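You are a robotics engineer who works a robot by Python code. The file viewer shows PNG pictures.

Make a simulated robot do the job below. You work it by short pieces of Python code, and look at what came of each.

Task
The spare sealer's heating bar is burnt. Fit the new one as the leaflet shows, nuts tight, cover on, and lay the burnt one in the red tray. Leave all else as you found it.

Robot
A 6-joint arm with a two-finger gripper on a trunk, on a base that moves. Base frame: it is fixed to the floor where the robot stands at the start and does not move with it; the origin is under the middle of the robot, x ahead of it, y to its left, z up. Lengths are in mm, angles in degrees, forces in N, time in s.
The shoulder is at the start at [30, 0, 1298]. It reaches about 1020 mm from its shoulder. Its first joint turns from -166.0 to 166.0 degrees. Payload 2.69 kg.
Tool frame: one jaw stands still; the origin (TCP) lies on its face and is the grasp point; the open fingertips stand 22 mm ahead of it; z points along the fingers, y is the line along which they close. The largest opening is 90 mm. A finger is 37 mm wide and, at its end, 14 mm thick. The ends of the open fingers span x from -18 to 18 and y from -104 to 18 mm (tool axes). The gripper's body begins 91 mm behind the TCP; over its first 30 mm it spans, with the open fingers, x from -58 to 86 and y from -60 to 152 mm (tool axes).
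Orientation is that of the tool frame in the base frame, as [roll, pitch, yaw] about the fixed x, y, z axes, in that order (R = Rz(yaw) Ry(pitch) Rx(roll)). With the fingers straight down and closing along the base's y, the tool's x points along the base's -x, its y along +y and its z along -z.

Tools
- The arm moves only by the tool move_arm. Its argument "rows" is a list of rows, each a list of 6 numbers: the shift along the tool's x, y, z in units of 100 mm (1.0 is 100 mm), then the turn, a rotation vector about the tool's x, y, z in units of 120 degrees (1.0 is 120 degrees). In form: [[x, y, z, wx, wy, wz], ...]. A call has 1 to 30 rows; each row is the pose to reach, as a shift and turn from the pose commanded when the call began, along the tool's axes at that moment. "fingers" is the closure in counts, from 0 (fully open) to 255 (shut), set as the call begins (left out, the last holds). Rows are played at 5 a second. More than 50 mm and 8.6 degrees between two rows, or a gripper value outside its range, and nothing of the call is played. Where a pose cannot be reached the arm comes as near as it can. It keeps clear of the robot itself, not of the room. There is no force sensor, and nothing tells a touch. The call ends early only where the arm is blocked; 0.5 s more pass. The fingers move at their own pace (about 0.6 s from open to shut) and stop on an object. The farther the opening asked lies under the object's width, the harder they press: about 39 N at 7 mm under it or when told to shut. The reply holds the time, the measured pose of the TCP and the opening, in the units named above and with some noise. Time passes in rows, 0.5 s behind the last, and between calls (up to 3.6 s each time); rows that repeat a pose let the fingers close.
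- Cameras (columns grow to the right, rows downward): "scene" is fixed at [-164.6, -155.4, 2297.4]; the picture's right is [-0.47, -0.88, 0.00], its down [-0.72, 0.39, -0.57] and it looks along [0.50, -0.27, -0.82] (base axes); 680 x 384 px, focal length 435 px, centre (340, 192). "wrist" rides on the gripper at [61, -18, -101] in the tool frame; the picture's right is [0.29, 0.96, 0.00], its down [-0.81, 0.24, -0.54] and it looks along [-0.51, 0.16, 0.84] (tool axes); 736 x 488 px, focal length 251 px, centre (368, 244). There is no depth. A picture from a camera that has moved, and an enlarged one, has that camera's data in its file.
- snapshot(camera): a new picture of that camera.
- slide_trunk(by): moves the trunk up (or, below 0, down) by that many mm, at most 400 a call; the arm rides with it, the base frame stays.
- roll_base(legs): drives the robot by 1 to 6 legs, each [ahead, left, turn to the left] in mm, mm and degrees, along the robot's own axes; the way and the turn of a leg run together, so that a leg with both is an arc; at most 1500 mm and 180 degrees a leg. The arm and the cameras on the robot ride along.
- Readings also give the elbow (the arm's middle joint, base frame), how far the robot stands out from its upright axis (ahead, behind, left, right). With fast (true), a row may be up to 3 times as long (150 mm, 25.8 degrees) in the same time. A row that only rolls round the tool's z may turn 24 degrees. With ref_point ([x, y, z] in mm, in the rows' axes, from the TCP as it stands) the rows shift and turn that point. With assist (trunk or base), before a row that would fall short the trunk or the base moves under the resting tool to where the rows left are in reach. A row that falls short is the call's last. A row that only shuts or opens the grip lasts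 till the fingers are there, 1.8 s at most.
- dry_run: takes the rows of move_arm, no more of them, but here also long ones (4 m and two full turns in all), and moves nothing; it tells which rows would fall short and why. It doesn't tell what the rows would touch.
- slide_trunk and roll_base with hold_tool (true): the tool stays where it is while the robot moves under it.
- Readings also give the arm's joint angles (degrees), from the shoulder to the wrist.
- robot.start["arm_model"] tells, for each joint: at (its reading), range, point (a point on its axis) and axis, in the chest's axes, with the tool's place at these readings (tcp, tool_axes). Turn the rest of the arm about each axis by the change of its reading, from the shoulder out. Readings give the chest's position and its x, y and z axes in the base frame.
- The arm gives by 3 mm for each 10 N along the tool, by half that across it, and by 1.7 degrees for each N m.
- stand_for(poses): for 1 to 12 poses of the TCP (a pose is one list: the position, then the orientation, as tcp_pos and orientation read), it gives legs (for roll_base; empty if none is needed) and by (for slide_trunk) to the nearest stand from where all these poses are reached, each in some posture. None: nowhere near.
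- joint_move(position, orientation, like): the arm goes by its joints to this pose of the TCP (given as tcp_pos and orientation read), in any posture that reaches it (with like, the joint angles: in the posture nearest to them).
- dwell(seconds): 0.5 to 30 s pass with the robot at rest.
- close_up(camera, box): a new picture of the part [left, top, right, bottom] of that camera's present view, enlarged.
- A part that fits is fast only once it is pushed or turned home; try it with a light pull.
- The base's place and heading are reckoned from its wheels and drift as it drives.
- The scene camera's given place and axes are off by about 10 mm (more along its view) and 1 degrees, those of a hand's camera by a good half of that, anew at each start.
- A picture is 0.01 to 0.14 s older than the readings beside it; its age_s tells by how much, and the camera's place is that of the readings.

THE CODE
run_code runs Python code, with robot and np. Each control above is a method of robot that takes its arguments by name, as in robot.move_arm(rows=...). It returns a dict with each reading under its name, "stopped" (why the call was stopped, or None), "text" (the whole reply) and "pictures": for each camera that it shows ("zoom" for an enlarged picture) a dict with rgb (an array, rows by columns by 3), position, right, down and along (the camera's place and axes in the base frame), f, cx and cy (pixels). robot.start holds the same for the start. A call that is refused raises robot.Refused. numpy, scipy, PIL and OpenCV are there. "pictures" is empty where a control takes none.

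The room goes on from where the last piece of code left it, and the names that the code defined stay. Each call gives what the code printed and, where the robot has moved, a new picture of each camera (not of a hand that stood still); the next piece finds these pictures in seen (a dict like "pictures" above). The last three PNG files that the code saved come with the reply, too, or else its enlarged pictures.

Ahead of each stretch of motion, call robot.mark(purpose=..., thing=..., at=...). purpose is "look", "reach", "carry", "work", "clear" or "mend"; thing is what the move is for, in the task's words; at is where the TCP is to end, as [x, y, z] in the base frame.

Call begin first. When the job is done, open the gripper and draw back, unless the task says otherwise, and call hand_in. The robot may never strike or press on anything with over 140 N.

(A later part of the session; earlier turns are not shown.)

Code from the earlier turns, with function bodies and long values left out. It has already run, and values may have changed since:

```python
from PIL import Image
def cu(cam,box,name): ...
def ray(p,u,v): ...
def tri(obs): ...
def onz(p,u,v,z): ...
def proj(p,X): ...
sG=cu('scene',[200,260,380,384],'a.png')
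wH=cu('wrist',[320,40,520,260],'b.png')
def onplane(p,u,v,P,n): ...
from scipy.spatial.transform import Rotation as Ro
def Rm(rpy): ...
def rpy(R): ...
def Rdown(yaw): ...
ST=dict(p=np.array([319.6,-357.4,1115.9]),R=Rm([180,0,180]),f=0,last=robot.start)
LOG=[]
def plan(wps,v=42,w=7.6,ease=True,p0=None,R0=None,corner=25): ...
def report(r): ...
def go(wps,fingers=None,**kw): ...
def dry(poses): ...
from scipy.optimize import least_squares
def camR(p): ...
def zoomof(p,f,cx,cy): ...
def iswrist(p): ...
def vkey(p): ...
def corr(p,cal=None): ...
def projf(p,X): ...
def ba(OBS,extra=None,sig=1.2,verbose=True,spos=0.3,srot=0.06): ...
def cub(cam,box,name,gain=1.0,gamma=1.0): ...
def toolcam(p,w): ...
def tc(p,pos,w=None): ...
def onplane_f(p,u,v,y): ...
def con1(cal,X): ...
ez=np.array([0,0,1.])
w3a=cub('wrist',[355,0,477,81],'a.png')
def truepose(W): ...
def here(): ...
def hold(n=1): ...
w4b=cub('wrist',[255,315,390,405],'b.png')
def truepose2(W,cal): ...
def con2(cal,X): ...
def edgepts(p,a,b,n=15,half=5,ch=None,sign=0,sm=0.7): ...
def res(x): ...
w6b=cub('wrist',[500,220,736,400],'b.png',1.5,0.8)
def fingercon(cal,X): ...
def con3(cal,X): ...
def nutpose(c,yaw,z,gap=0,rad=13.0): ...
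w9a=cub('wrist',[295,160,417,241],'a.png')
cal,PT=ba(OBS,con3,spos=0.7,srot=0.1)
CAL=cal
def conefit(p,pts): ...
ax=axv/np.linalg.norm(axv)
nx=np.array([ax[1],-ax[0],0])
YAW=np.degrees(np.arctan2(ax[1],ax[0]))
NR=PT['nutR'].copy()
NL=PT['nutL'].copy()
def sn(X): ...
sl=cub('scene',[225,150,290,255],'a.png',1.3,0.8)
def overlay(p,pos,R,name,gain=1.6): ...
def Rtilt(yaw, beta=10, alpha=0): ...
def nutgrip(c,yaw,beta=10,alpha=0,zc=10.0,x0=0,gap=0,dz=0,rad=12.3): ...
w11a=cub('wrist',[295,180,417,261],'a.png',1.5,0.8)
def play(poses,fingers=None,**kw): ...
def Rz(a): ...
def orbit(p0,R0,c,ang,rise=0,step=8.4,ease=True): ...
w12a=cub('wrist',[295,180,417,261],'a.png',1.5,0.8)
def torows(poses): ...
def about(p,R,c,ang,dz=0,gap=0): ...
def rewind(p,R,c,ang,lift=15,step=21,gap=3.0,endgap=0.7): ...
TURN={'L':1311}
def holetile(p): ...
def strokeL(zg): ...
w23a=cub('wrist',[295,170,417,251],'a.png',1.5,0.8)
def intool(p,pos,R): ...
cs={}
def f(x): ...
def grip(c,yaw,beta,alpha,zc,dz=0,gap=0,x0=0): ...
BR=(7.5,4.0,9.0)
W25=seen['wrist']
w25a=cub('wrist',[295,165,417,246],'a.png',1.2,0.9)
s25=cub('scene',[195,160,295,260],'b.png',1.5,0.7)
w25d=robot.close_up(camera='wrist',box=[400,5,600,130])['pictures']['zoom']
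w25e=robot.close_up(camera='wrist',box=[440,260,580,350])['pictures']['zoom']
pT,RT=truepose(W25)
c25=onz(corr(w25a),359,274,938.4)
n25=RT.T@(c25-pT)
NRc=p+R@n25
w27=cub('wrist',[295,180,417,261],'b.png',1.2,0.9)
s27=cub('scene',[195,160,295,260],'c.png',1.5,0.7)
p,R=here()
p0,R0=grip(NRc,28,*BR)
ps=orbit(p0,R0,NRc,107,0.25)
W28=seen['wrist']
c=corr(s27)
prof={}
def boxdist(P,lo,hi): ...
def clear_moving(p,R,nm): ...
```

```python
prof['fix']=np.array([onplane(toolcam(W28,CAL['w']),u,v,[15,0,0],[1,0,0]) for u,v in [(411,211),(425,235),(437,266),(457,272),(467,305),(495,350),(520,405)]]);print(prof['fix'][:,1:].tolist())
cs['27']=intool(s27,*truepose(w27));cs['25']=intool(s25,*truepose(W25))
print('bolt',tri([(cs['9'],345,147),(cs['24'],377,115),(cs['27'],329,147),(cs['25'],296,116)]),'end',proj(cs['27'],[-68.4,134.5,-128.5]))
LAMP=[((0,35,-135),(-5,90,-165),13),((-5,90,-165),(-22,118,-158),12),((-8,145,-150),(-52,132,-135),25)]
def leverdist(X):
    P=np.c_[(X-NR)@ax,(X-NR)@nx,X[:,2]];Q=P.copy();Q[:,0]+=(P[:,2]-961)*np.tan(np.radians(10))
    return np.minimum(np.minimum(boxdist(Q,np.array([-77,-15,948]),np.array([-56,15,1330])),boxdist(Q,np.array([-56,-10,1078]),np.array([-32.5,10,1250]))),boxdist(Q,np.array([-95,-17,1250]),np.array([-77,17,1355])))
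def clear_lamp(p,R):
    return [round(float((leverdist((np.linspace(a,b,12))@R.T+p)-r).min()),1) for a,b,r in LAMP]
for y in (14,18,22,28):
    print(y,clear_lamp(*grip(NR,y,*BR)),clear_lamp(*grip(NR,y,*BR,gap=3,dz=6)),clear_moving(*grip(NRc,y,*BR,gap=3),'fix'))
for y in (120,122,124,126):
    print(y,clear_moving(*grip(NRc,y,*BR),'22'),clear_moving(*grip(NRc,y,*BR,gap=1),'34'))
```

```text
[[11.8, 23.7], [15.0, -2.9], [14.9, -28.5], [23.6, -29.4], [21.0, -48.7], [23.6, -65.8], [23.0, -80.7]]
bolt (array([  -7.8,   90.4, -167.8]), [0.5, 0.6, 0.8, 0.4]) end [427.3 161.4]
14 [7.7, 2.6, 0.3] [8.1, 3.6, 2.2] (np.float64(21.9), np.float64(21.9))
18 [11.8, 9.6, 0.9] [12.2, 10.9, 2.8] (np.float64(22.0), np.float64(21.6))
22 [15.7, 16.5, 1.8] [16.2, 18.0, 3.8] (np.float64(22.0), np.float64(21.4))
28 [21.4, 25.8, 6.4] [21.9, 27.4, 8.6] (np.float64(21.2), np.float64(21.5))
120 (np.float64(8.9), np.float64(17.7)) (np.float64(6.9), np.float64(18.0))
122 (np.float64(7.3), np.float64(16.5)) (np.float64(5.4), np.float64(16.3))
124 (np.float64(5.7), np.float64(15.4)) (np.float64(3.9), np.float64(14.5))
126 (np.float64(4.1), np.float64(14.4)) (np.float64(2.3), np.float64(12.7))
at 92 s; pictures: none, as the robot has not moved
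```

```python
NRc[:2]=[633.5,-168.9];A0,A1=28,124
def sweep(c,a0,a1,step,dz0=0,dz1=0,gap=0,br=None):
    n=int(np.ceil(abs(a1-a0)/step))+1;wt=np.ones(n);wt[0]=wt[-1]=.5;s=np.cumsum(wt)/wt.sum()
    return [grip(c,a0+(a1-a0)*k,*(br or BR),dz=dz0+(dz1-dz0)*k,gap=gap) for k in s]
def riseR(): return TURN['R']/360*0.8
def ratchet(c,a0,a1,dz,thing,pull=0,ddz=0.0,br=None):
    br=br or BR
    ps=[grip(c,a1,*br,dz=dz,gap=0.8),grip(c,a1,*br,dz=dz+1,gap=2.0)]+sweep(c,a1,a0,22,dz+2,dz+2,gap=3.2,br=br)
    ps[-1]=grip(c,a0,*br,dz=dz+0.5,gap=2.0);ps.append(grip(c,a0,*br,dz=dz,gap=0.3))
    robot.mark(purpose='reach',thing=thing,at=ps[-1][0].round(1).tolist())
    play(ps,fingers=163,fast=True)
    o=sweep(c,a0,a1,17,dz,dz+ddz,br=br);n=len(o)
    o=[(q+ez*pull*np.clip((i-(n-5))/3,0,1),Q) for i,(q,Q) in enumerate(o)]
    ps=[grip(c,a0,*br,dz=dz)]*3+o
    robot.mark(purpose='work',thing=thing,at=ps[-1][0].round(1).tolist())
    return play(ps,fingers=255,fast=True)
robot.mark(purpose='work',thing='right nut',at=grip(NRc,A1,*BR)[0].round(1).tolist())
play([grip(NRc,130,*BR,dz=0.2),grip(NRc,A1,*BR,dz=0.2)]);TURN['R']=96
tiles=[]
for k in range(3):
    r=ratchet(NRc,A0,A1,riseR()-0.4,'right nut',ddz=0.2);TURN['R']+=96
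    w=robot.close_up(camera='wrist',box=[295,180,417,261])['pictures']['zoom'];tiles.append(w['rgb'][140:450,280:600])
Image.fromarray(np.hstack(tiles)).save('a.png');print(TURN)
s=cub('scene',[205,180,285,260],'c.png',1.5,0.7)
```

```text
t 92.4 tcp [642.4, -162.8, 949.0] [172.4, 4.2, 124.0] open 20.8 err [1.2 0.1 1.3] [-0.11 -0.19  0.01] j [16.1, 57.4, 0.0, 90.3, 7.7, 24.2, 32.8] stopped None
t 94.6 tcp [639.3, -178.7, 948.7] [172.6, 3.9, 27.8] open 32.8 err [ 0.5 -1.3  1.4] [ 0.13 -0.04 -0.21] j [13.3, 59.9, 0.0, 84.2, -14.6, 34.5, 150.8] stopped None
t 97.5 tcp [644.4, -165.8, 948.8] [172.5, 4.6, 124.1] open 20.8 err [ 3.2 -2.9  1.3] [-0.5  -0.34  0.1 ] j [16.0, 57.5, 0.0, 90.3, 6.8, 23.8, 33.6] stopped None
t 99.8 tcp [641.9, -177.5, 949.6] [172.4, 3.9, 27.8] open 32.0 err [ 3.1 -0.1  2. ] [-0.04 -0.14 -0.19] j [13.2, 59.9, 0.0, 84.1, -14.8, 34.6, 150.9] stopped None
t 102.7 tcp [644.2, -163.6, 949.3] [172.4, 4.5, 124.1] open 20.6 err [ 3.  -0.7  1.5] [-0.36 -0.36  0.11] j [16.1, 57.4, 0.0, 90.4, 7.5, 23.8, 32.8] stopped None
t 105.0 tcp [640.9, -178.7, 949.9] [172.3, 4.0, 27.6] open 32.7 err [ 2.1 -1.3  2.1] [-0.18 -0.09 -0.39] j [13.2, 59.9, 0.0, 84.2, -15.0, 34.7, 151.2] stopped None
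t 107.7 tcp [644.2, -164.7, 949.8] [172.4, 4.6, 124.1] open 20.7 err [ 3.  -1.8  1.8] [-0.44 -0.42  0.11] j [16.1, 57.4, 0.0, 90.4, 7.4, 23.8, 32.9] stopped None
{'L': 1641, 'R': 384}
c.png 2089.7 796.0 57.6
at 108 s; pictures: scene, wrist, a.png, c.png
```

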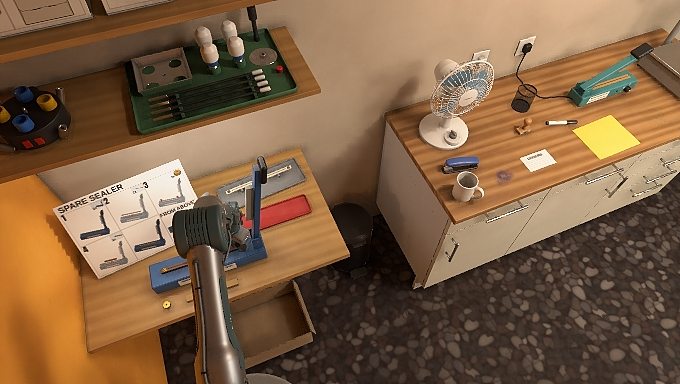

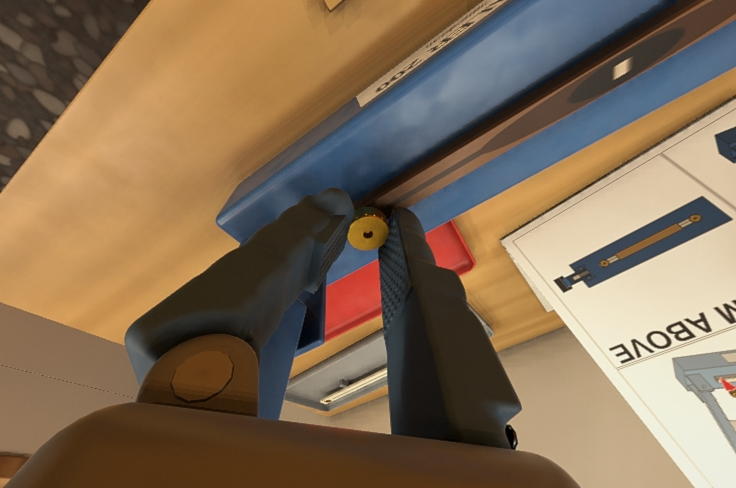

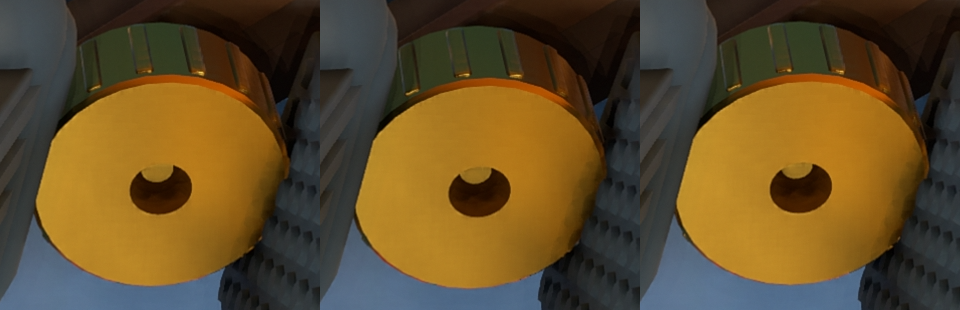

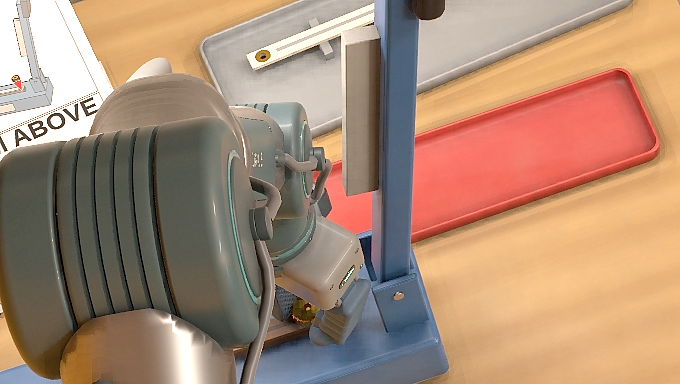

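```python
import io,contextlib
tiles=[];NRc[:2]=[633.9,-169.3]
for k in range(14):
    pull=3.5 if TURN['R']+96>=1340 else 0
    dz=riseR()*0.8-0.7
    with contextlib.redirect_stdout(io.StringIO()):
        r=ratchet(NRc,A0,A1,dz,'right nut',ddz=0.2,pull=pull)
    TURN['R']+=96;e=np.array(r['tcp_pos'])-ST['p'];print(TURN['R'],r['tcp_pos'],e.round(1),r['opening'])
    w=robot.close_up(camera='wrist',box=[295,180,417,261])['pictures']['zoom'];tiles.append(w['rgb'][260:400,365:505])
    if not 19<r['opening']<24 or np.abs(e[:2]).max()>4.5: print('odd');break
    if pull and e[2]>0.2: print('free');break
Image.fromarray(np.hstack(tiles)).save('a.png')
w30=cub('wrist',[295,180,417,261],'b.png',1.2,0.9)
```

```text
480 [643.7, -164.4, 949.3] [ 2.1 -1.1  1.6] 20.9
576 [644.7, -165.3, 949.3] [ 3.1 -2.   1.4] 20.6
672 [644.7, -163.9, 949.6] [ 3.1 -0.6  1.5] 20.7
768 [644.6, -165.0, 949.8] [ 3.  -1.7  1.6] 21.1
864 [644.5, -165.2, 948.8] [ 2.9 -1.9  0.4] 21.2
960 [644.3, -164.2, 948.9] [ 2.7 -0.9  0.3] 21.0
1056 [644.0, -164.6, 950.0] [ 2.4 -1.3  1.3] 21.2
1152 [645.0, -165.0, 949.2] [ 3.4 -1.7  0.3] 21.1
1248 [643.8, -165.6, 949.9] [ 2.2 -2.3  0.8] 21.3
1344 [643.3, -164.8, 950.5] [ 1.7 -1.5 -2.3] 21.6
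1440 [645.0, -164.9, 950.5] [ 3.4 -1.6 -2.4] 21.4
1536 [643.4, -163.6, 953.3] [ 1.8 -0.3  0.2] 21.1
free
b.png 1510.9 440.3 385.6
at 170 s; pictures: scene, wrist, a.png, b.png
```

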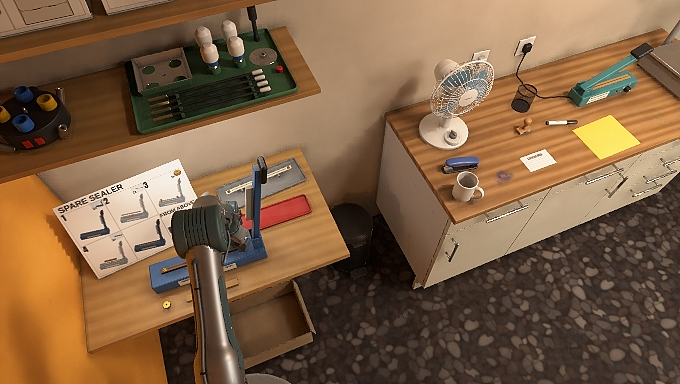

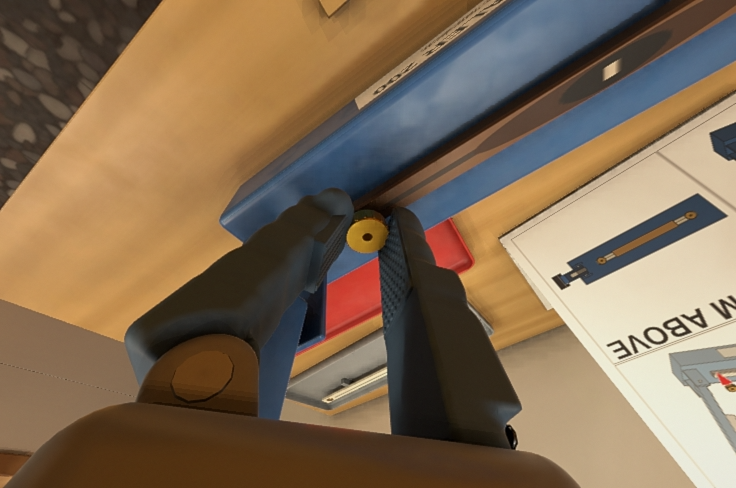

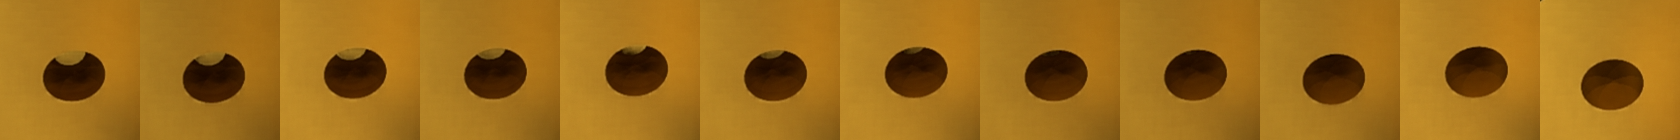

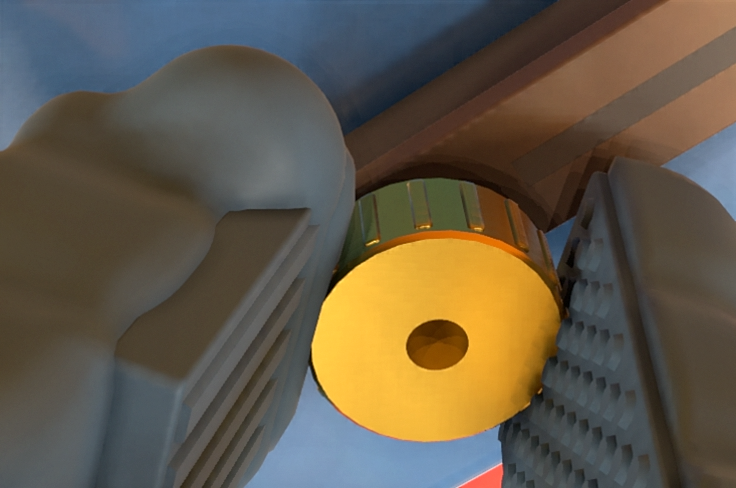

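```python
p,R=here();RFREE=here()
robot.mark(purpose='carry',thing='right nut',at=(p+14*ez).round(1).tolist())
r=play([(p+z*ez,R) for z in (2,5,10,15)])
w31=cub('wrist',[295,170,417,251],'a.png',1.2,0.9)
assert r['tcp_pos'][2]>965 and r['opening']>19
p,R=here();NRD=np.array([536,-172.0]);ntR=np.array([0,-11,7.0])
q=np.r_[NRD-(R@ntR)[:2],870.8]
robot.mark(purpose='carry',thing='right nut',at=q.round(1).tolist())
a=plan([(p+ax*14+ez*4-nx*20,R),(np.r_[q[:2],968],R),(np.r_[q[:2],882],R)],v=34,corner=24)
b=plan([(q,R)],p0=a[-1][0],R0=R,v=5,ease=False)
r=play(a+b);NUTR_DESK=here()
w32=cub('wrist',[295,180,417,261],'b.png',1.2,0.9)
```

```text
t 171.1 tcp [641.7, -163.7, 969.8] [172.5, 4.2, 124.1] open 21.1 err [ 0.1 -0.4  1.7] [-0.17 -0.11  0.1 ] j [16.1, 55.1, 0.0, 91.3, 7.2, 25.4, 33.3] stopped None
a.png 1510.9 440.3 445.8
t 173.5 tcp [545.5, -166.8, 874.0] [172.6, 4.4, 124.1] open 21.1 err [ 1.5 -0.9  3.2] [-0.39 -0.14  0.09] j [19.4, 60.5, 0.0, 104.9, 28.0, 7.3, 8.7] stopped None
b.png 1510.9 440.3 385.6
at 174 s; pictures: scene, wrist, a.png, b.png
```

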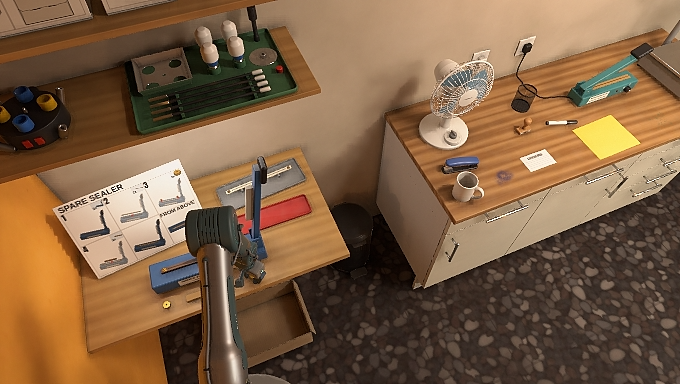

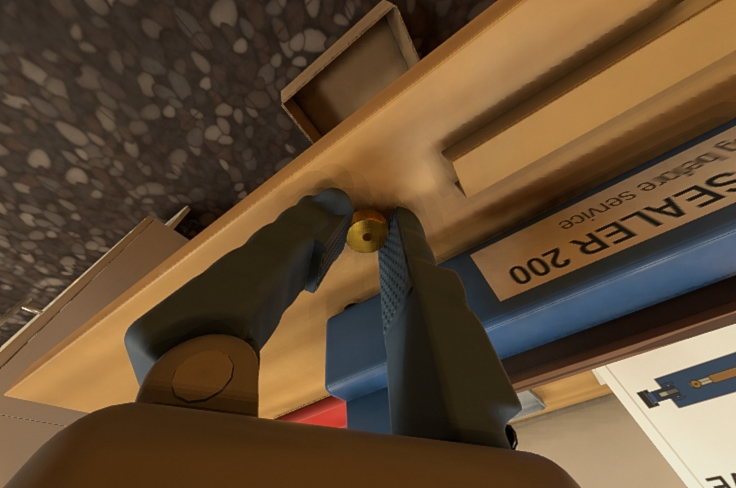

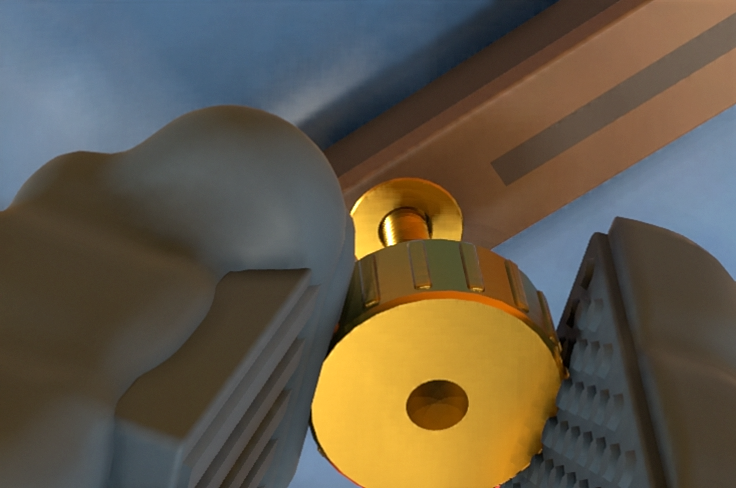

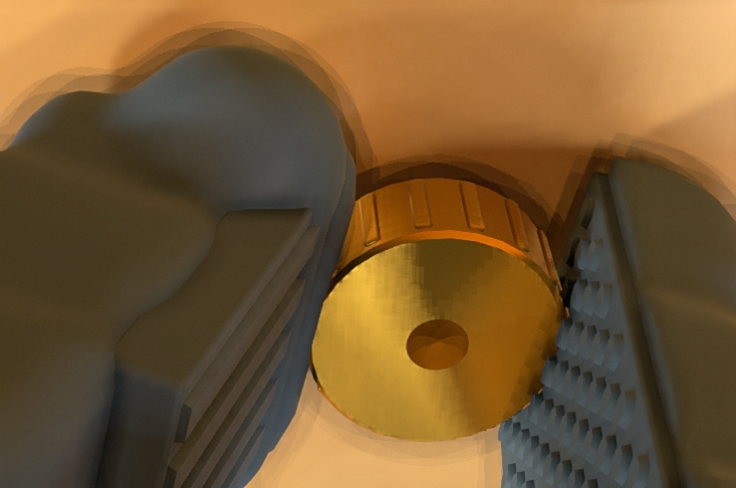

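```python
W32=seen['wrist'];S32=seen['scene']
def T(*o): x,e=tri([(corr(p),u,v) for p,u,v in o]);return sn(x),e
print('bed bottom corner',T((w9a,347,91),(w11a,362,78),(w23a,290,84)),sn(onz(corr(w9a),347,91,910.2)),sn(onz(corr(w12a),463,78,910.2)))
print('bar top corner',sn(onz(corr(w9a),360,124,924.5)),sn(onz(corr(w12a),453,126,924.5)),sn(onz(corr(w11a),388,124,924.5)))
print('nut there',sn(onz(corr(w9a),385,304,938.4)),sn(onz(corr(w12a),435,344,938.6)),sn(onz(corr(w11a),432,342,938.4)))
print('bar edges w3a',[sn(onz(corr(w3a),u,v,924.5)) for u,v in [(291,160),(332,10),(489,240),(564,10)]],[sn(onz(corr(w4b),u,v,924.5)) for u,v in [(357,121),(470,141)]])
o=corr(w6b);print('side',[sn(onplane(o,u,v,NR+nx*n,nx)) for n in (-8,-9) for u,v in [(400,187),(400,292),(400,320)]])
sR=cub('scene',[215,188,320,245],'a.png')
sX=cub('scene',[290,170,450,310],'b.png',1.5,0.7)
Image.fromarray(np.hstack([w25d['rgb'],w25e['rgb']])).save('c.png')
```

```text
bed bottom corner (array([272.3,   5.2, 906.3]), [0.3, 0.9, 1.0]) [272.7   6.4 910.2] [273.3  -7.  910.2]
bar top corner [271.8   8.6 924.5] [272.4  -9.4 924.5] [273.8   9.  924.5]
nut there [259.2   0.  938.4] [ 2.598e+02 -4.000e-01  9.386e+02] [2.606e+02 5.000e-01 9.384e+02]
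bar edges w3a [array([220.2,  -7.6, 924.5]), array([228.5,  -7.6, 924.5]), array([220. ,   8. , 924.5]), array([233. ,   7.8, 924.5])] [array([ 35.6,  -8.1, 924.5]), array([ 35.8,   7.4, 924.5])]
side [array([156.9,  -8. , 910.4]), array([146.2,  -8. , 920.4]), array([143.5,  -8. , 922.9]), array([157.3,  -9. , 911.1]), array([146.7,  -9. , 920.9]), array([143.9,  -9. , 923.5])]
a.png 2819.4 809.5 33.3
b.png 1194.1 257.7 60.3
at 174 s; pictures: a.png, b.png, c.png
```

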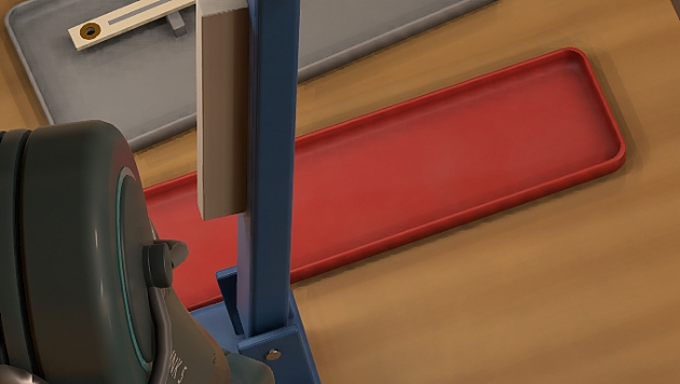

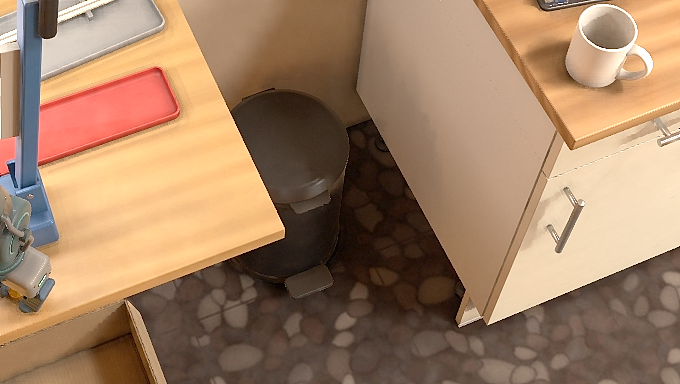

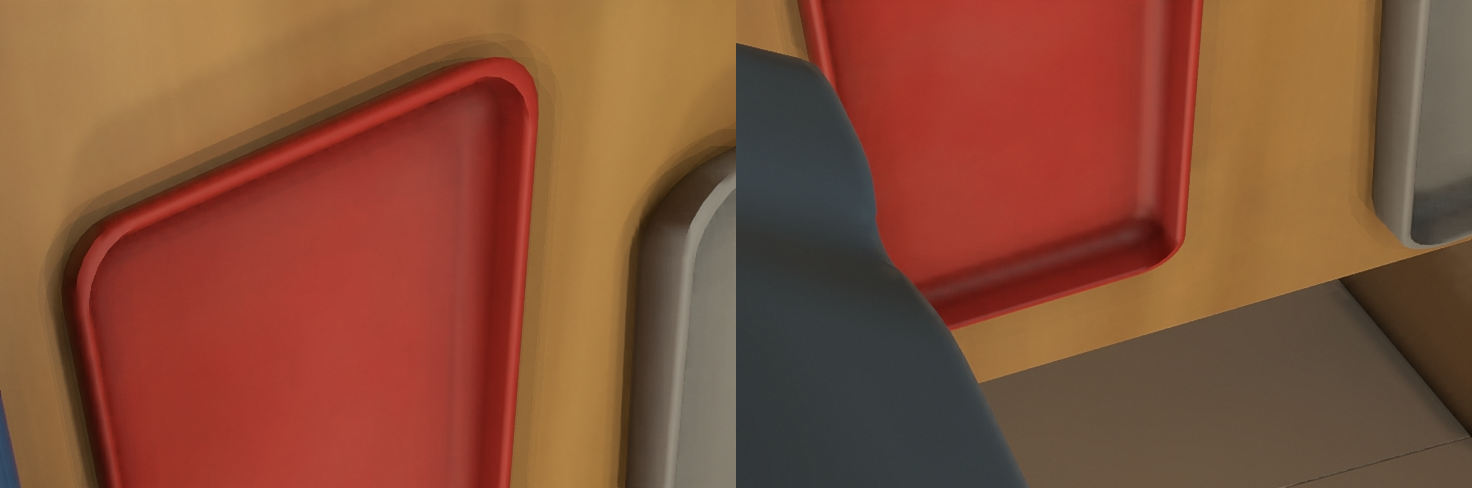

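```python
c=corr(sl);print('red by scene',[onz(c,u,v,862) for u,v in [(199,264),(514,159),(541,227),(220,335)]])
c=corr(W25);print('red by wrist',[onz(c,u,v,862) for u,v in [(417,66),(546,11),(524,309)]])
c=corr(sl);print('grey',[onz(c,u,v,862) for u,v in [(185,141),(475,26),(521,107),(226,231)]])
c=corr(sX);print('desk corner',onz(c,284,232,850),'pedal',onz(c,290,297,30),onz(c,334,284,30),'cab foot',onz(c,458,326,0),'cab top corner',onz(c,572,145,860),onz(c,490,324,80),'box',onz(corr(sG),420,229,160))
print('box by wrist',[onz(corr(wH),*q,160) for q in [(253,230),(417,297),(192,372),(236,237)]])
# arm model
m=robot.start['arm_model'];J=[0,1,3,4,5,6]
def fk(q,chest=np.array([3,0,1298.])):
    Rr=np.eye(3);t=np.zeros(3);pts=[]
    for k,j in enumerate(J):
        a=np.array(m['axis'][j]);P=np.array(m['point'][j]);pts.append(Rr@P+t+chest)
        Rj=Ro.from_rotvec(a/np.linalg.norm(a)*np.radians(q[k]-m['at'][j])).as_matrix()
        t=t+Rr@(P-Rj@P);Rr=Rr@Rj
    return Rr@np.array(m['tcp'])+t+chest,Rr@np.array(m['tool_axes']).T,np.array(pts)
def ik(p,R,chest,q0=None):
    d=np.array(p)-chest;h=-np.degrees(np.arctan2(d[1],d[0]-28));yaw=np.degrees(np.arctan2(R[1,0],R[0,0]))%360
    q0=[h,55,80,0,45,180-yaw-h] if q0 is None else q0
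    def f(q):
        a,b,_=fk(q,chest);return np.r_[a-p,300*Ro.from_matrix(b@R.T).as_rotvec()]
    s=least_squares(f,q0);return s.x,np.linalg.norm(s.fun)
r=LOG[-1];q=[r['joint angles'][j] for j in J];print(fk(q)[0].round(1),r['tcp_pos'])
def armclear(p,R,chest):
    q,e=ik(p,R,chest);P=fk(q,chest)[2]
    fore=np.linspace(P[2],P[4],30);rad=np.linspace(60,45,30)
    up=np.linspace(P[1],P[2],20);wr=np.linspace(P[4],p+R@[0,0,-100],10)
    cam=np.array([[70,-18,-105],[0,-45,-100]])@R.T+p
    shelf=1420-np.max([X[2]+60 for X in np.r_[fore,up] if X[0]>700+0.1*(X[1]+550)-70 and X[1]>-650] or [0])
    return dict(q=q.round(0).tolist(),e=round(e,1),fore=round((leverdist(fore)-rad).min()),wrist=round((leverdist(wr)-55).min()),cam=round((leverdist(cam)-28).min()),shelf=round(shelf))
for base in ((200,-620),(220,-640),(220,-580),(250,-660)):
  for dz in (0,-100):
    ch=np.array([base[0]+3,base[1],1298.+dz]);print(base,dz)
    for y in (-325,-365): print('  red',y,armclear(np.array([752+0.1*(y+320)+8,y,876]),Rtilt(84,12),ch))
    print('  new',armclear(np.array([924,-310,876.]),Rtilt(90,8),ch))
```

```text
red by scene [array([ 802.8, -138.7,  862. ]), array([ 768.7, -486.8,  862. ]), array([ 676.3, -474.8,  862. ]), array([ 712.8, -130.1,  862. ])]
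red by wrist [array([ 712.9, -130.2,  862. ]), array([ 802.4, -139.7,  862. ]), array([ 768.5, -495.6,  862. ])]
grey [array([ 960.1, -176.6,  862. ]), array([ 958.6, -526.6,  862. ]), array([ 828.7, -523.8,  862. ]), array([ 828.1, -177.3,  862. ])]
desk corner [ 453.8 -518.1  850. ] pedal [ 667.7 -665.    30. ] [ 650.4 -758.1   30. ] cab foot [ 464.3 -942.6    0. ] cab top corner [ 379.2 -934.8  860. ] [ 416.7 -972.8   80. ] box [ 448.4 -341.7  160. ]
box by wrist [array([ 434.9, -328.2,  160. ]), array([465. ,   9.5, 160. ]), array([ 736.6, -373. ,  160. ]), array([ 455. , -354.6,  160. ])]
[ 544.2 -163.9  877.8] [545.5, -166.8, 874.0]
(200, -620) 0
  red -325 {'q': [-32.0, 64.0, 93.0, -29.0, 15.0, 155.0], 'e': np.float64(0.0), 'fore': -7, 'wrist': 31, 'cam': 59, 'shelf': 126}
  red -365 {'q': [-28.0, 63.0, 98.0, -35.0, 12.0, 158.0], 'e': np.float64(0.0), 'fore': 24, 'wrist': 55, 'cam': 65, 'shelf': 111}
  new {'q': [-25.0, 83.0, 44.0, -5.0, 45.0, 118.0], 'e': np.float64(0.0), 'fore': 44, 'wrist': 201, 'cam': 205, 'shelf': 86}
(200, -620) -100
  red -325 {'q': [-32.0, 52.0, 98.0, -20.0, 21.0, 146.0], 'e': np.float64(0.0), 'fore': 4, 'wrist': 31, 'cam': 59, 'shelf': 156}
  red -365 {'q': [-28.0, 51.0, 103.0, -22.0, 18.0, 145.0], 'e': np.float64(0.0), 'fore': 34, 'wrist': 55, 'cam': 65, 'shelf': 153}
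  new {'q': [-25.0, 71.0, 53.0, -4.0, 48.0, 118.0], 'e': np.float64(0.0), 'fore': 47, 'wrist': 201, 'cam': 205, 'shelf': 107}
(220, -640) 0
  red -325 {'q': [-35.0, 64.0, 94.0, -31.0, 15.0, 160.0], 'e': np.float64(0.0), 'fore': -4, 'wrist': 31, 'cam': 59, 'shelf': 114}
  red -365 {'q': [-31.0, 62.0, 99.0, -39.0, 11.0, 165.0], 'e': np.float64(0.0), 'fore': 26, 'wrist': 55, 'cam': 65, 'shelf': 98}
  new {'q': [-27.0, 81.0, 49.0, -5.0, 43.0, 121.0], 'e': np.float64(0.0), 'fore': 51, 'wrist': 201, 'cam': 205, 'shelf': 60}
(220, -640) -100
  red -325 {'q': [-35.0, 52.0, 99.0, -22.0, 21.0, 150.0], 'e': np.float64(0.0), 'fore': 6, 'wrist': 31, 'cam': 59, 'shelf': 145}
  red -365 {'q': [-31.0, 50.0, 104.0, -24.0, 18.0, 150.0], 'e': np.float64(0.0), 'fore': 36, 'wrist': 55, 'cam': 65, 'shelf': 141}
  new {'q': [-27.0, 70.0, 57.0, -5.0, 47.0, 120.0], 'e': np.float64(0.0), 'fore': 54, 'wrist': 201, 'cam': 205, 'shelf': 84}
(220, -580) 0
  red -325 {'q': [-29.0, 62.0, 100.0, -42.0, 10.0, 166.0], 'e': np.float64(0.0), 'fore': -19, 'wrist': 31, 'cam': 59, 'shelf': 96}
  red -365 {'q': [-26.0, 61.0, 105.0, -56.0, 7.0, 177.0], 'e': np.float64(0.0), 'fore': 9, 'wrist': 55, 'cam': 65, 'shelf': 81}
  new {'q': [-23.0, 77.0, 59.0, -5.0, 37.0, 116.0], 'e': np.float64(0.0), 'fore': 23, 'wrist': 201, 'cam': 205, 'shelf': 33}
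(220, -580) -100
  red -325 {'q': [-29.0, 50.0, 106.0, -25.0, 16.0, 148.0], 'e': np.float64(0.0), 'fore': -7, 'wrist': 31, 'cam': 59, 'shelf': 140}
  red -365 {'q': [-26.0, 48.0, 110.0, -28.0, 13.0, 148.0], 'e': np.float64(0.0), 'fore': 24, 'wrist': 55, 'cam': 65, 'shelf': 137}
  new {'q': [-23.0, 66.0, 65.0, -4.0, 41.0, 116.0], 'e': np.float64(0.0), 'fore': 30, 'wrist': 201, 'cam': 205, 'shelf': 61}
(250, -660) 0
  red -325 {'q': [-38.0, 63.0, 97.0, -36.0, 14.0, 168.0], 'e': np.float64(0.0), 'fore': -2, 'wrist': 31, 'cam': 59, 'shelf': 100}
  red -365 {'q': [-35.0, 62.0, 102.0, -47.0, 11.0, 177.0], 'e': np.float64(0.0), 'fore': 26, 'wrist': 55, 'cam': 65, 'shelf': 71}
  new {'q': [-30.0, 78.0, 56.0, -6.0, 39.0, 124.0], 'e': np.float64(0.0), 'fore': 57, 'wrist': 201, 'cam': 205, 'shelf': 25}
(250, -660) -100
  red -325 {'q': [-38.0, 51.0, 102.0, -24.0, 20.0, 156.0], 'e': np.float64(0.0), 'fore': 8, 'wrist': 31, 'cam': 59, 'shelf': 132}
  red -365 {'q': [-35.0, 49.0, 107.0, -28.0, 17.0, 157.0], 'e': np.float64(0.0), 'fore': 38, 'wrist': 55, 'cam': 65, 'shelf': 127}
  new {'q': [-30.0, 67.0, 63.0, -6.0, 43.0, 123.0], 'e': np.float64(0.0), 'fore': 62, 'wrist': 201, 'cam': 205, 'shelf': 61}
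at 174 s; pictures: none, as the robot has not moved
```

```python
def bargrip(edge,yaw,beta,zc,dz=0,gap=0):
    R=Rtilt(yaw,beta,0);return np.array(edge,float)-R@np.array([0,0,zc])+ez*dz+Rdown(yaw)[:,1]*gap,R
p,R=here();yh=Rdown(124)[:,1]
edge=NR+ax*80+nx*8;edge[2]=924.5;edgec=edge-np.array([1.0,0,0.8])
h=bargrip(edgec,YAW,11,9.5,dz=22,gap=4)
pre=[(p+yh*1.0+ez*1.5,R),(p+yh*2.5+ez*4,R),(p+yh*2.5+ez*16,R)]
ps=pre+plan([(p+[0,8,92],Rtilt(112,8,2)),(h[0]+ez*10-nx*10,Rtilt(86,11,0)),h],p0=pre[-1][0],R0=R,v=40,corner=30)
robot.mark(purpose='reach',thing='burnt heating bar',at=h[0].round(1).tolist())
r=play(ps,fingers=163)
```

```text
t 176.1 tcp [654.8, -90.5, 955.4] [169.0, 0.3, 82.7] open 31.9 err [1.  1.3 0.4] [-0.3   0.04 -0.22] j [8.2, 55.6, 0.0, 94.0, -0.3, 19.2, 89.4] stopped None
at 176 s; pictures: scene, wrist
```

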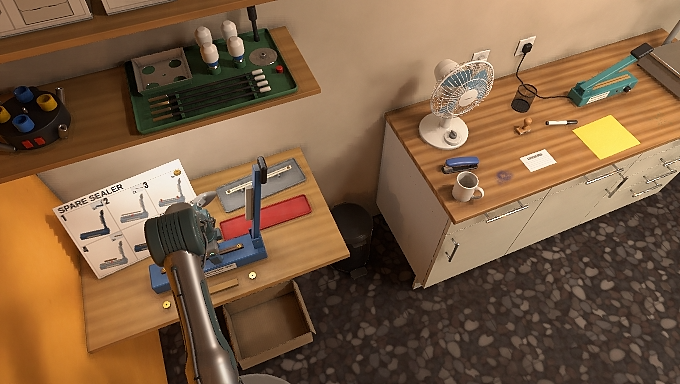

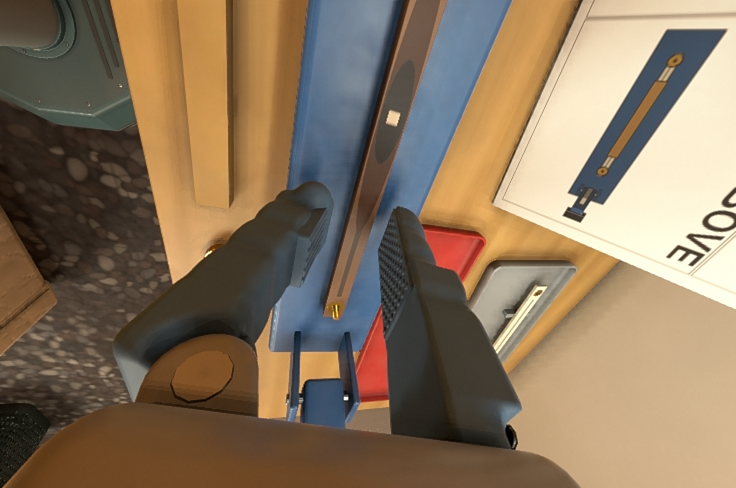

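```python
W33=seen['wrist']
w33a=cub('wrist',[275,270,397,351],'a.png',1.2,0.9)
w33b=cub('wrist',[310,150,432,231],'b.png',1.2,0.9)
s33=cub('scene',[150,255,270,320],'c.png')
pT,RT=truepose(W33);print(pT,ST['p'])
pts=edgepts(W33,(445,8),(373,218),n=12,half=4,ch=[1,0,-1])
X=np.array([onz(corr(W33),u,v,924.3) for u,v in pts]);print(np.array([sn(x) for x in X])[:,:2].tolist())
```

```text
a.png 1510.9 560.8 -156.6
b.png 1510.9 349.9 566.3
c.png 2467.0 1076.7 -349.2
[653.34304049 -91.40293552 955.08364947] [653.77840605 -91.82722289 955.02545824]
[[183.0, 8.8], [176.7, 8.8], [169.9, 8.8], [162.8, 8.8], [155.0, 8.8], [146.8, 8.9], [137.9, 8.9], [128.3, 8.8], [118.0, 8.7], [106.9, 8.8], [94.8, 8.7], [81.5, 8.5]]
at 176 s; pictures: a.png, b.png, c.png
```

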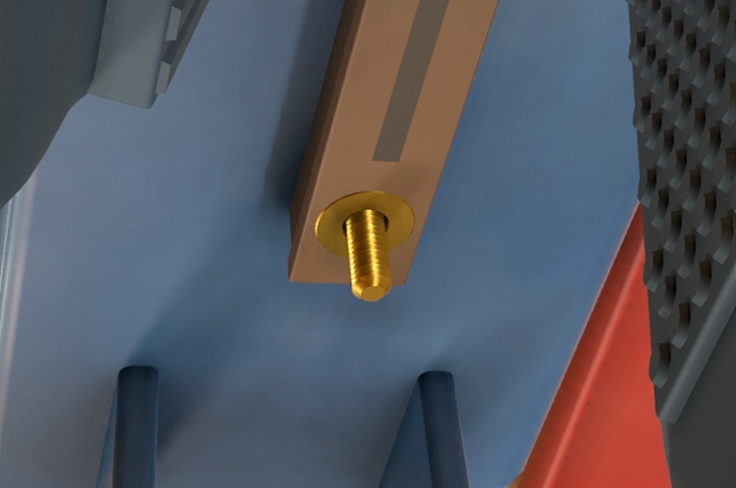

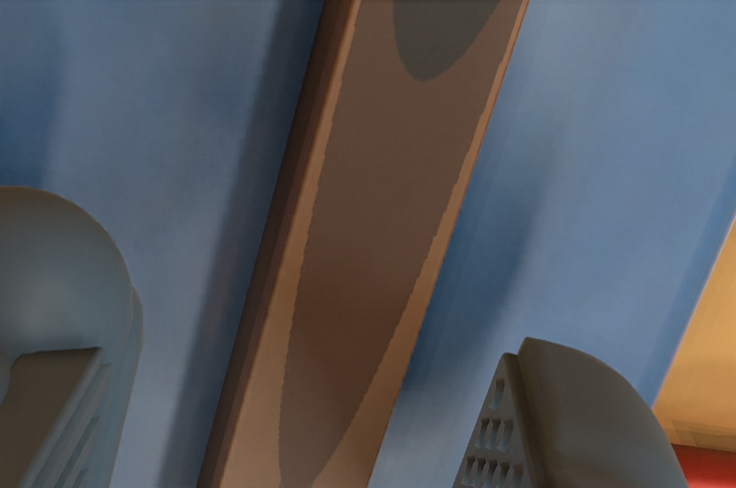

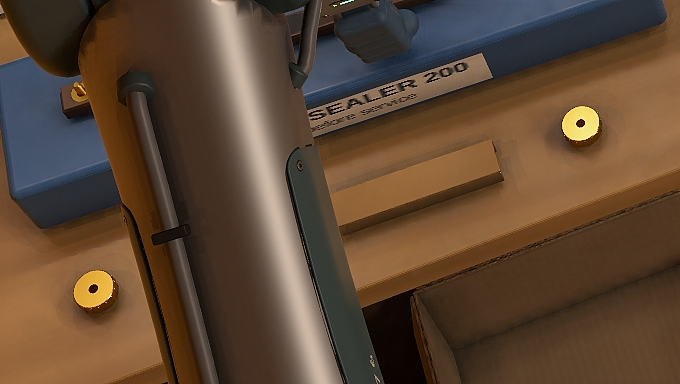

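```python
edgec=NR+ax*80+nx*9.1;edgec[2]=924.2
ps=[bargrip(edgec,YAW,11,9.5,dz=dz,gap=g) for dz,g in ((18,2.5),(10,2.2),(3,1.6),(0,0.4))]
robot.mark(purpose='reach',thing='burnt heating bar',at=ps[-1][0].round(1).tolist())
r=play(ps,fingers=188)
r=play([bargrip(edgec,YAW,11,9.5,gap=-0.3)],fingers=255)
w34=cub('wrist',[310,170,432,251],'a.png',1.3,0.8)
w34b=cub('wrist',[275,300,397,381],'b.png',1.2,0.9)
```

```text
t 177.1 tcp [653.4, -91.1, 933.6] [169.0, 0.3, 82.7] open 23.9 err [1.1 0.4 0.1] [-0.3   0.04 -0.22] j [8.2, 58.1, 0.0, 93.1, -0.3, 17.6, 89.5] stopped None
t 177.9 tcp [652.1, -90.2, 932.8] [169.1, 0.3, 82.7] open 14.5 err [ 0.5  1.2 -0.7] [-0.29  0.14 -0.22] j [8.3, 58.1, 0.0, 93.3, -0.3, 17.5, 89.3] stopped None
a.png 1510.9 349.9 445.8
b.png 1510.9 560.8 -337.4
at 178 s; pictures: scene, wrist, a.png, b.png
```

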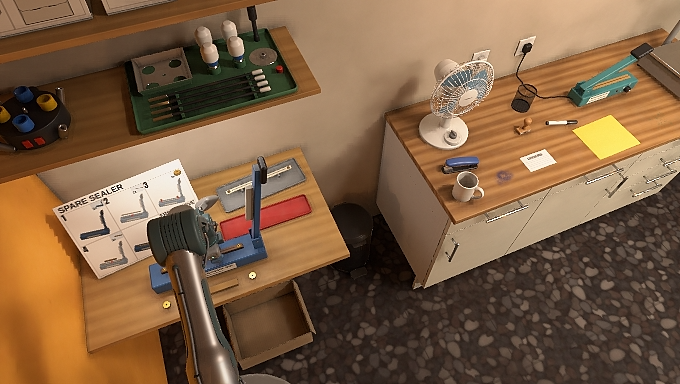

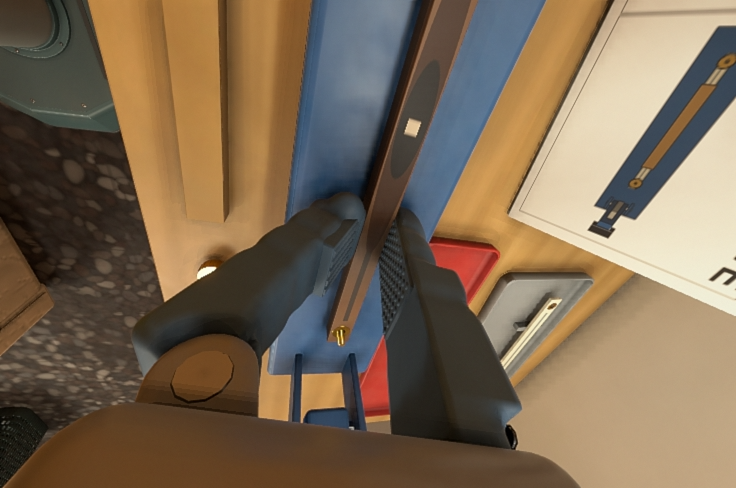

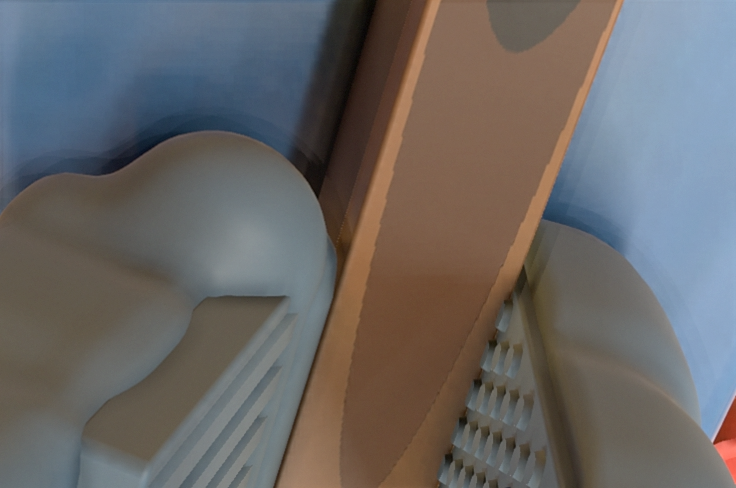

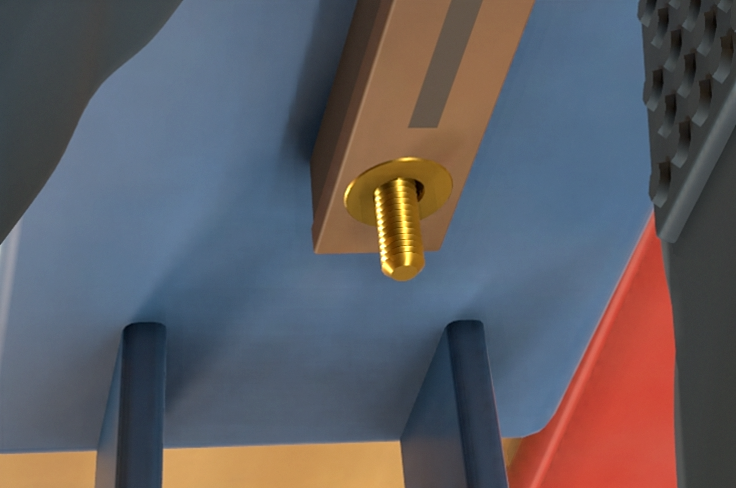

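```python
W34=seen['wrist']
p,R=here();p=p-0.5*nx;BAR_SEAT=here()
robot.mark(purpose='carry',thing='burnt heating bar',at=(p+26*ez).round(1).tolist())
r=play([(p+z*ez,R) for z in (1,3,6)])
w35b=cub('wrist',[275,300,397,381],'a.png',1.2,0.9)
s35=cub('scene',[145,250,205,290],'b.png',1.3,0.8)
if r['tcp_pos'][2]>ST['p'][2]-2.2 and r['opening']>12:
    r=play([(p+z*ez,R) for z in (9,14,20,26)])
s36=cub('scene',[145,230,265,295],'c.png',1.3,0.8)
```

```text
t 178.9 tcp [652.6, -90.2, 939.5] [169.1, 0.3, 82.7] open 14.5 err [ 1.5  1.2 -0. ] [-0.29  0.14 -0.22] j [8.2, 57.3, 0.0, 93.6, -0.3, 18.0, 89.4] stopped None
a.png 1510.9 560.8 -337.4
b.png 4179.4 1924.0 -556.8
t 180.1 tcp [651.2, -90.2, 959.3] [169.1, 0.2, 82.5] open 14.5 err [ 0.1  1.2 -0.2] [-0.19  0.12 -0.42] j [8.2, 55.0, 0.0, 94.5, -0.3, 19.4, 89.5] stopped None
c.png 2467.0 1105.0 -207.5
at 180 s; pictures: scene, wrist, a.png, b.png, c.png
```

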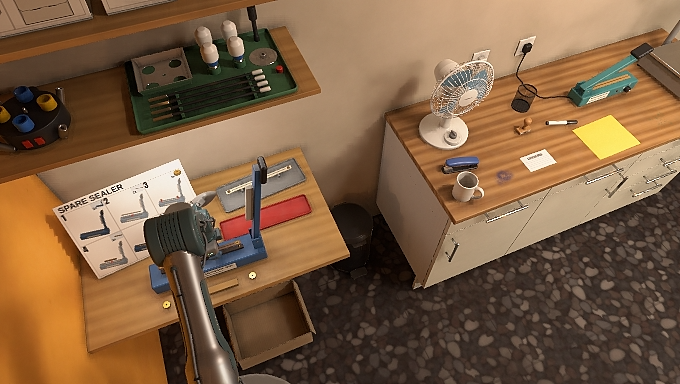

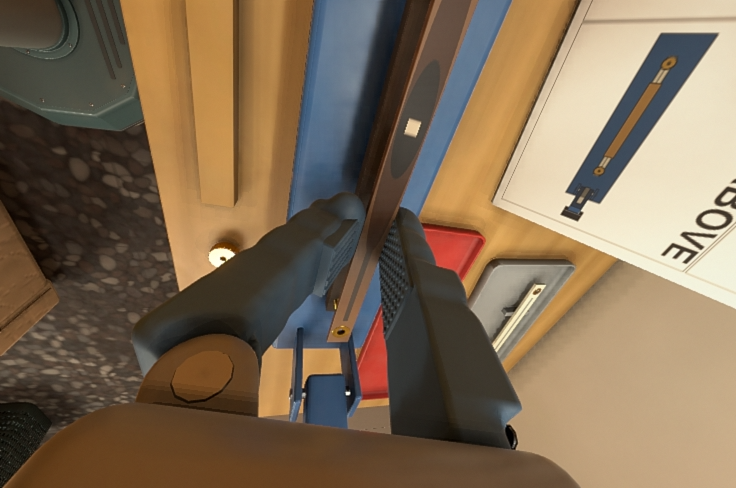

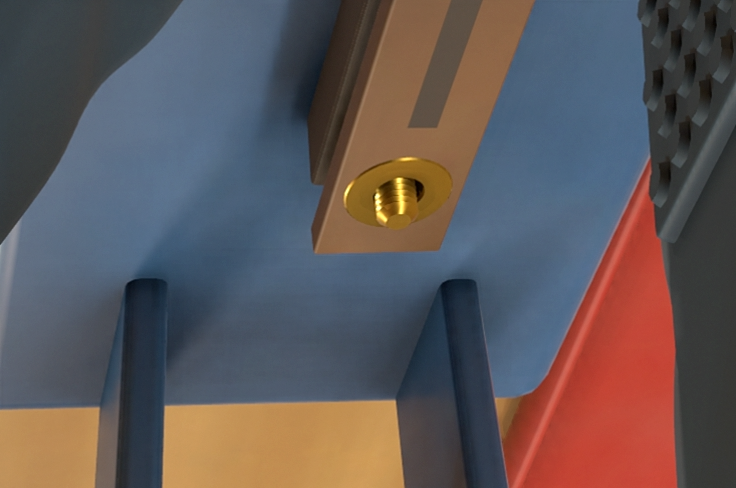

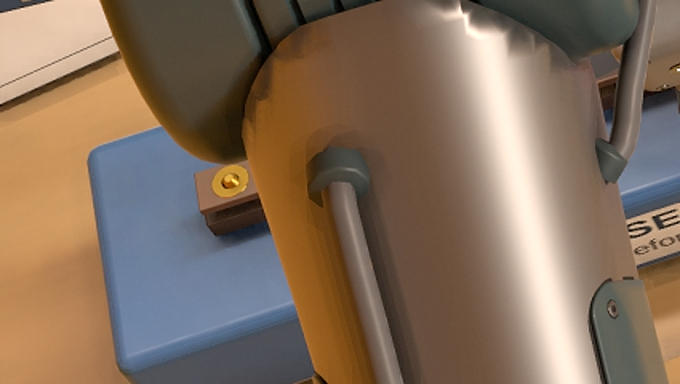

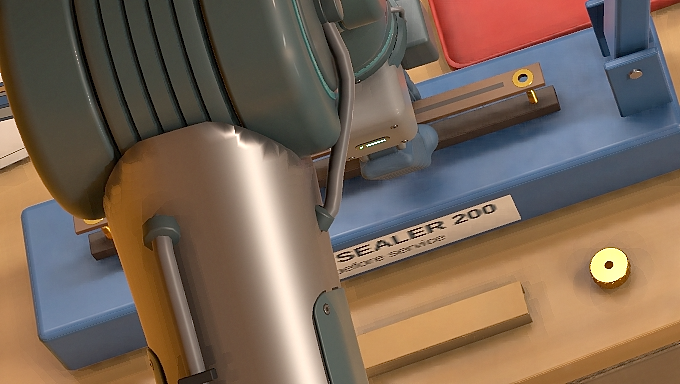

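```python
W36=seen['wrist'];w36a=cub('wrist',[275,280,397,361],'a.png',1.2,0.9)
p,R=here();q=np.array([410,-20,1060.]);R2=Rtilt(83,8,0)
print(ik(q,R2,np.array([3,0,1298.])))
ps=plan([(p+[-25,5,22],R),(q,R2)],v=42,corner=30)
robot.mark(purpose='carry',thing='burnt heating bar',at=[600,-640,1060])
r=play(ps)
before=r
r=robot.roll_base(legs=[[20,-420,0],[170,-200,0]]);LOG.append(r);print(r['text'])
```

```text
a.png 1510.9 560.8 -216.9
(array([  3.05475823,  25.83221977, 139.21775333,  -3.61650798,
         7.09423604,  97.51342142]), np.float64(4.972939863332294e-13))
t 182.1 tcp [409.1, -19.3, 1059.5] [171.9, 0.2, 82.8] open 14.5 err [-0.9  0.7 -0.5] [-0.21 -0.07 -0.2 ] j [2.3, 25.3, 0.0, 139.7, -7.0, 6.9, 101.7] stopped None
time_s: 186.2
tcp_pos: [597.7, -649.0, 1059.5]
orientation: [172.0, 0.2, 82.1]
opening: 14.5
joint angles: [2.3, 25.2, 0.0, 139.9, -7.2, 6.8, 101.8]
elbow: [429.1, -634.5, 1645.7]
trunk travel left (down, up): [-367.0, 173.0]
robot x, y, heading: [189.5, -624.6, -0.7]
stands out: [556.0, 270.0, 270.0, 270.0]
chest position: [191.4, -624.2, 1298.2]
chest axes: [[0.9999, -0.0135, -0.0019], [0.0135, 0.9999, -0.0006], [0.0019, 0.0006, 1.0]]
at 186 s; pictures: scene, wrist, a.png
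```

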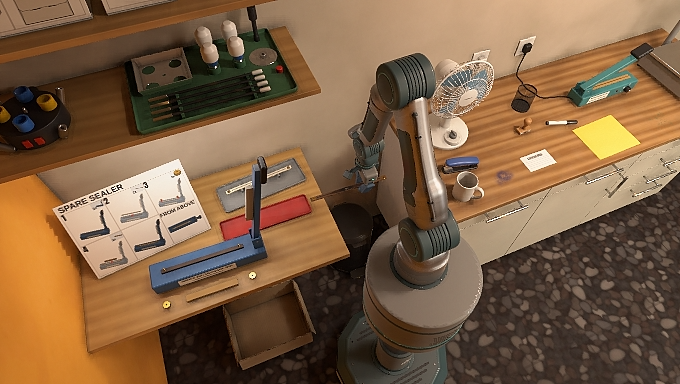

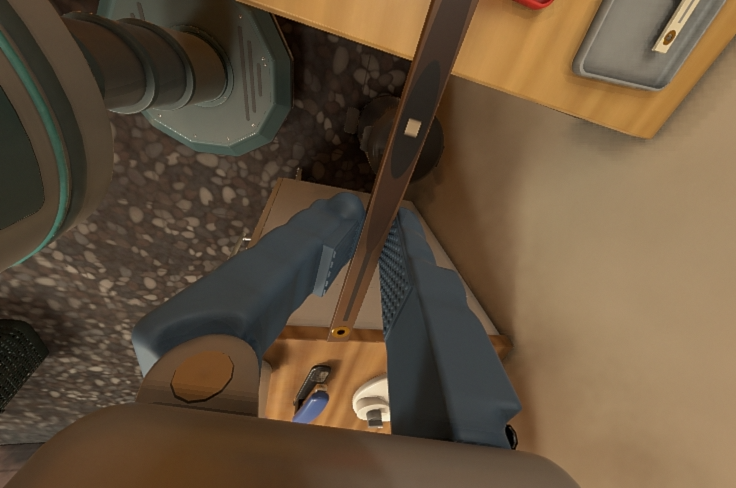

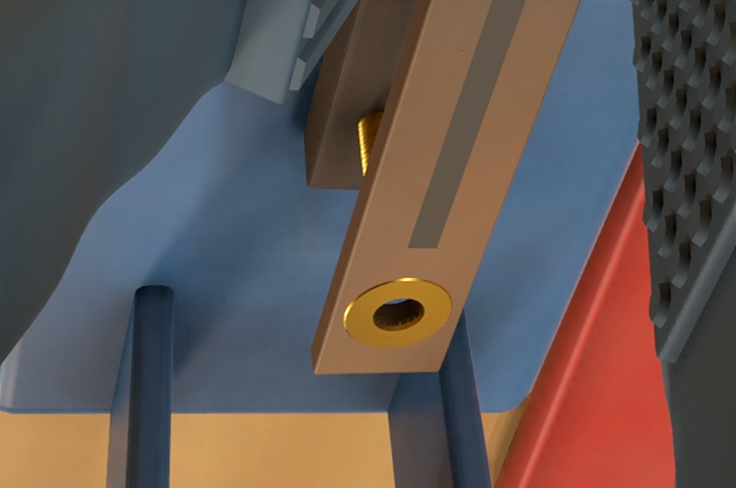

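```python
W37=seen['wrist']
ST['p']=np.array(r['tcp_pos'])-np.array([-0.9,0.7,-0.5]);ST['R']=Rz(-0.7)@ST['R'];ST['last']=r
w37a=cub('wrist',[560,0,736,150],'a.png')
s37=cub('scene',[148,228,268,296],'b.png',1.3,0.8)
s37b=cub('scene',[300,150,400,215],'c.png',1.6,0.7)
pT,RT=truepose(W37)
eR=np.array([-80,-8,9.5]);print([proj(corr(s37b),pT+RT@(eR+[d,0,0])) for d in (0,259.3)],proj(corr(w37a),PT['eyeR']))
print([proj(corr(s37),np.r_[X[:2],935.4]) for X in (NL,NR)])
```

```text
a.png 815.9 -461.2 793.8
b.png 2458.5 1085.4 -203.3
c.png 2571.9 280.9 248.1
[array([549.7, 158.7]), array([142.3, 282.1])] [551.9  64.5]
[array([ 88.2, 230.2]), array([511.4,  93.3])]
at 186 s; pictures: a.png, b.png, c.png
```

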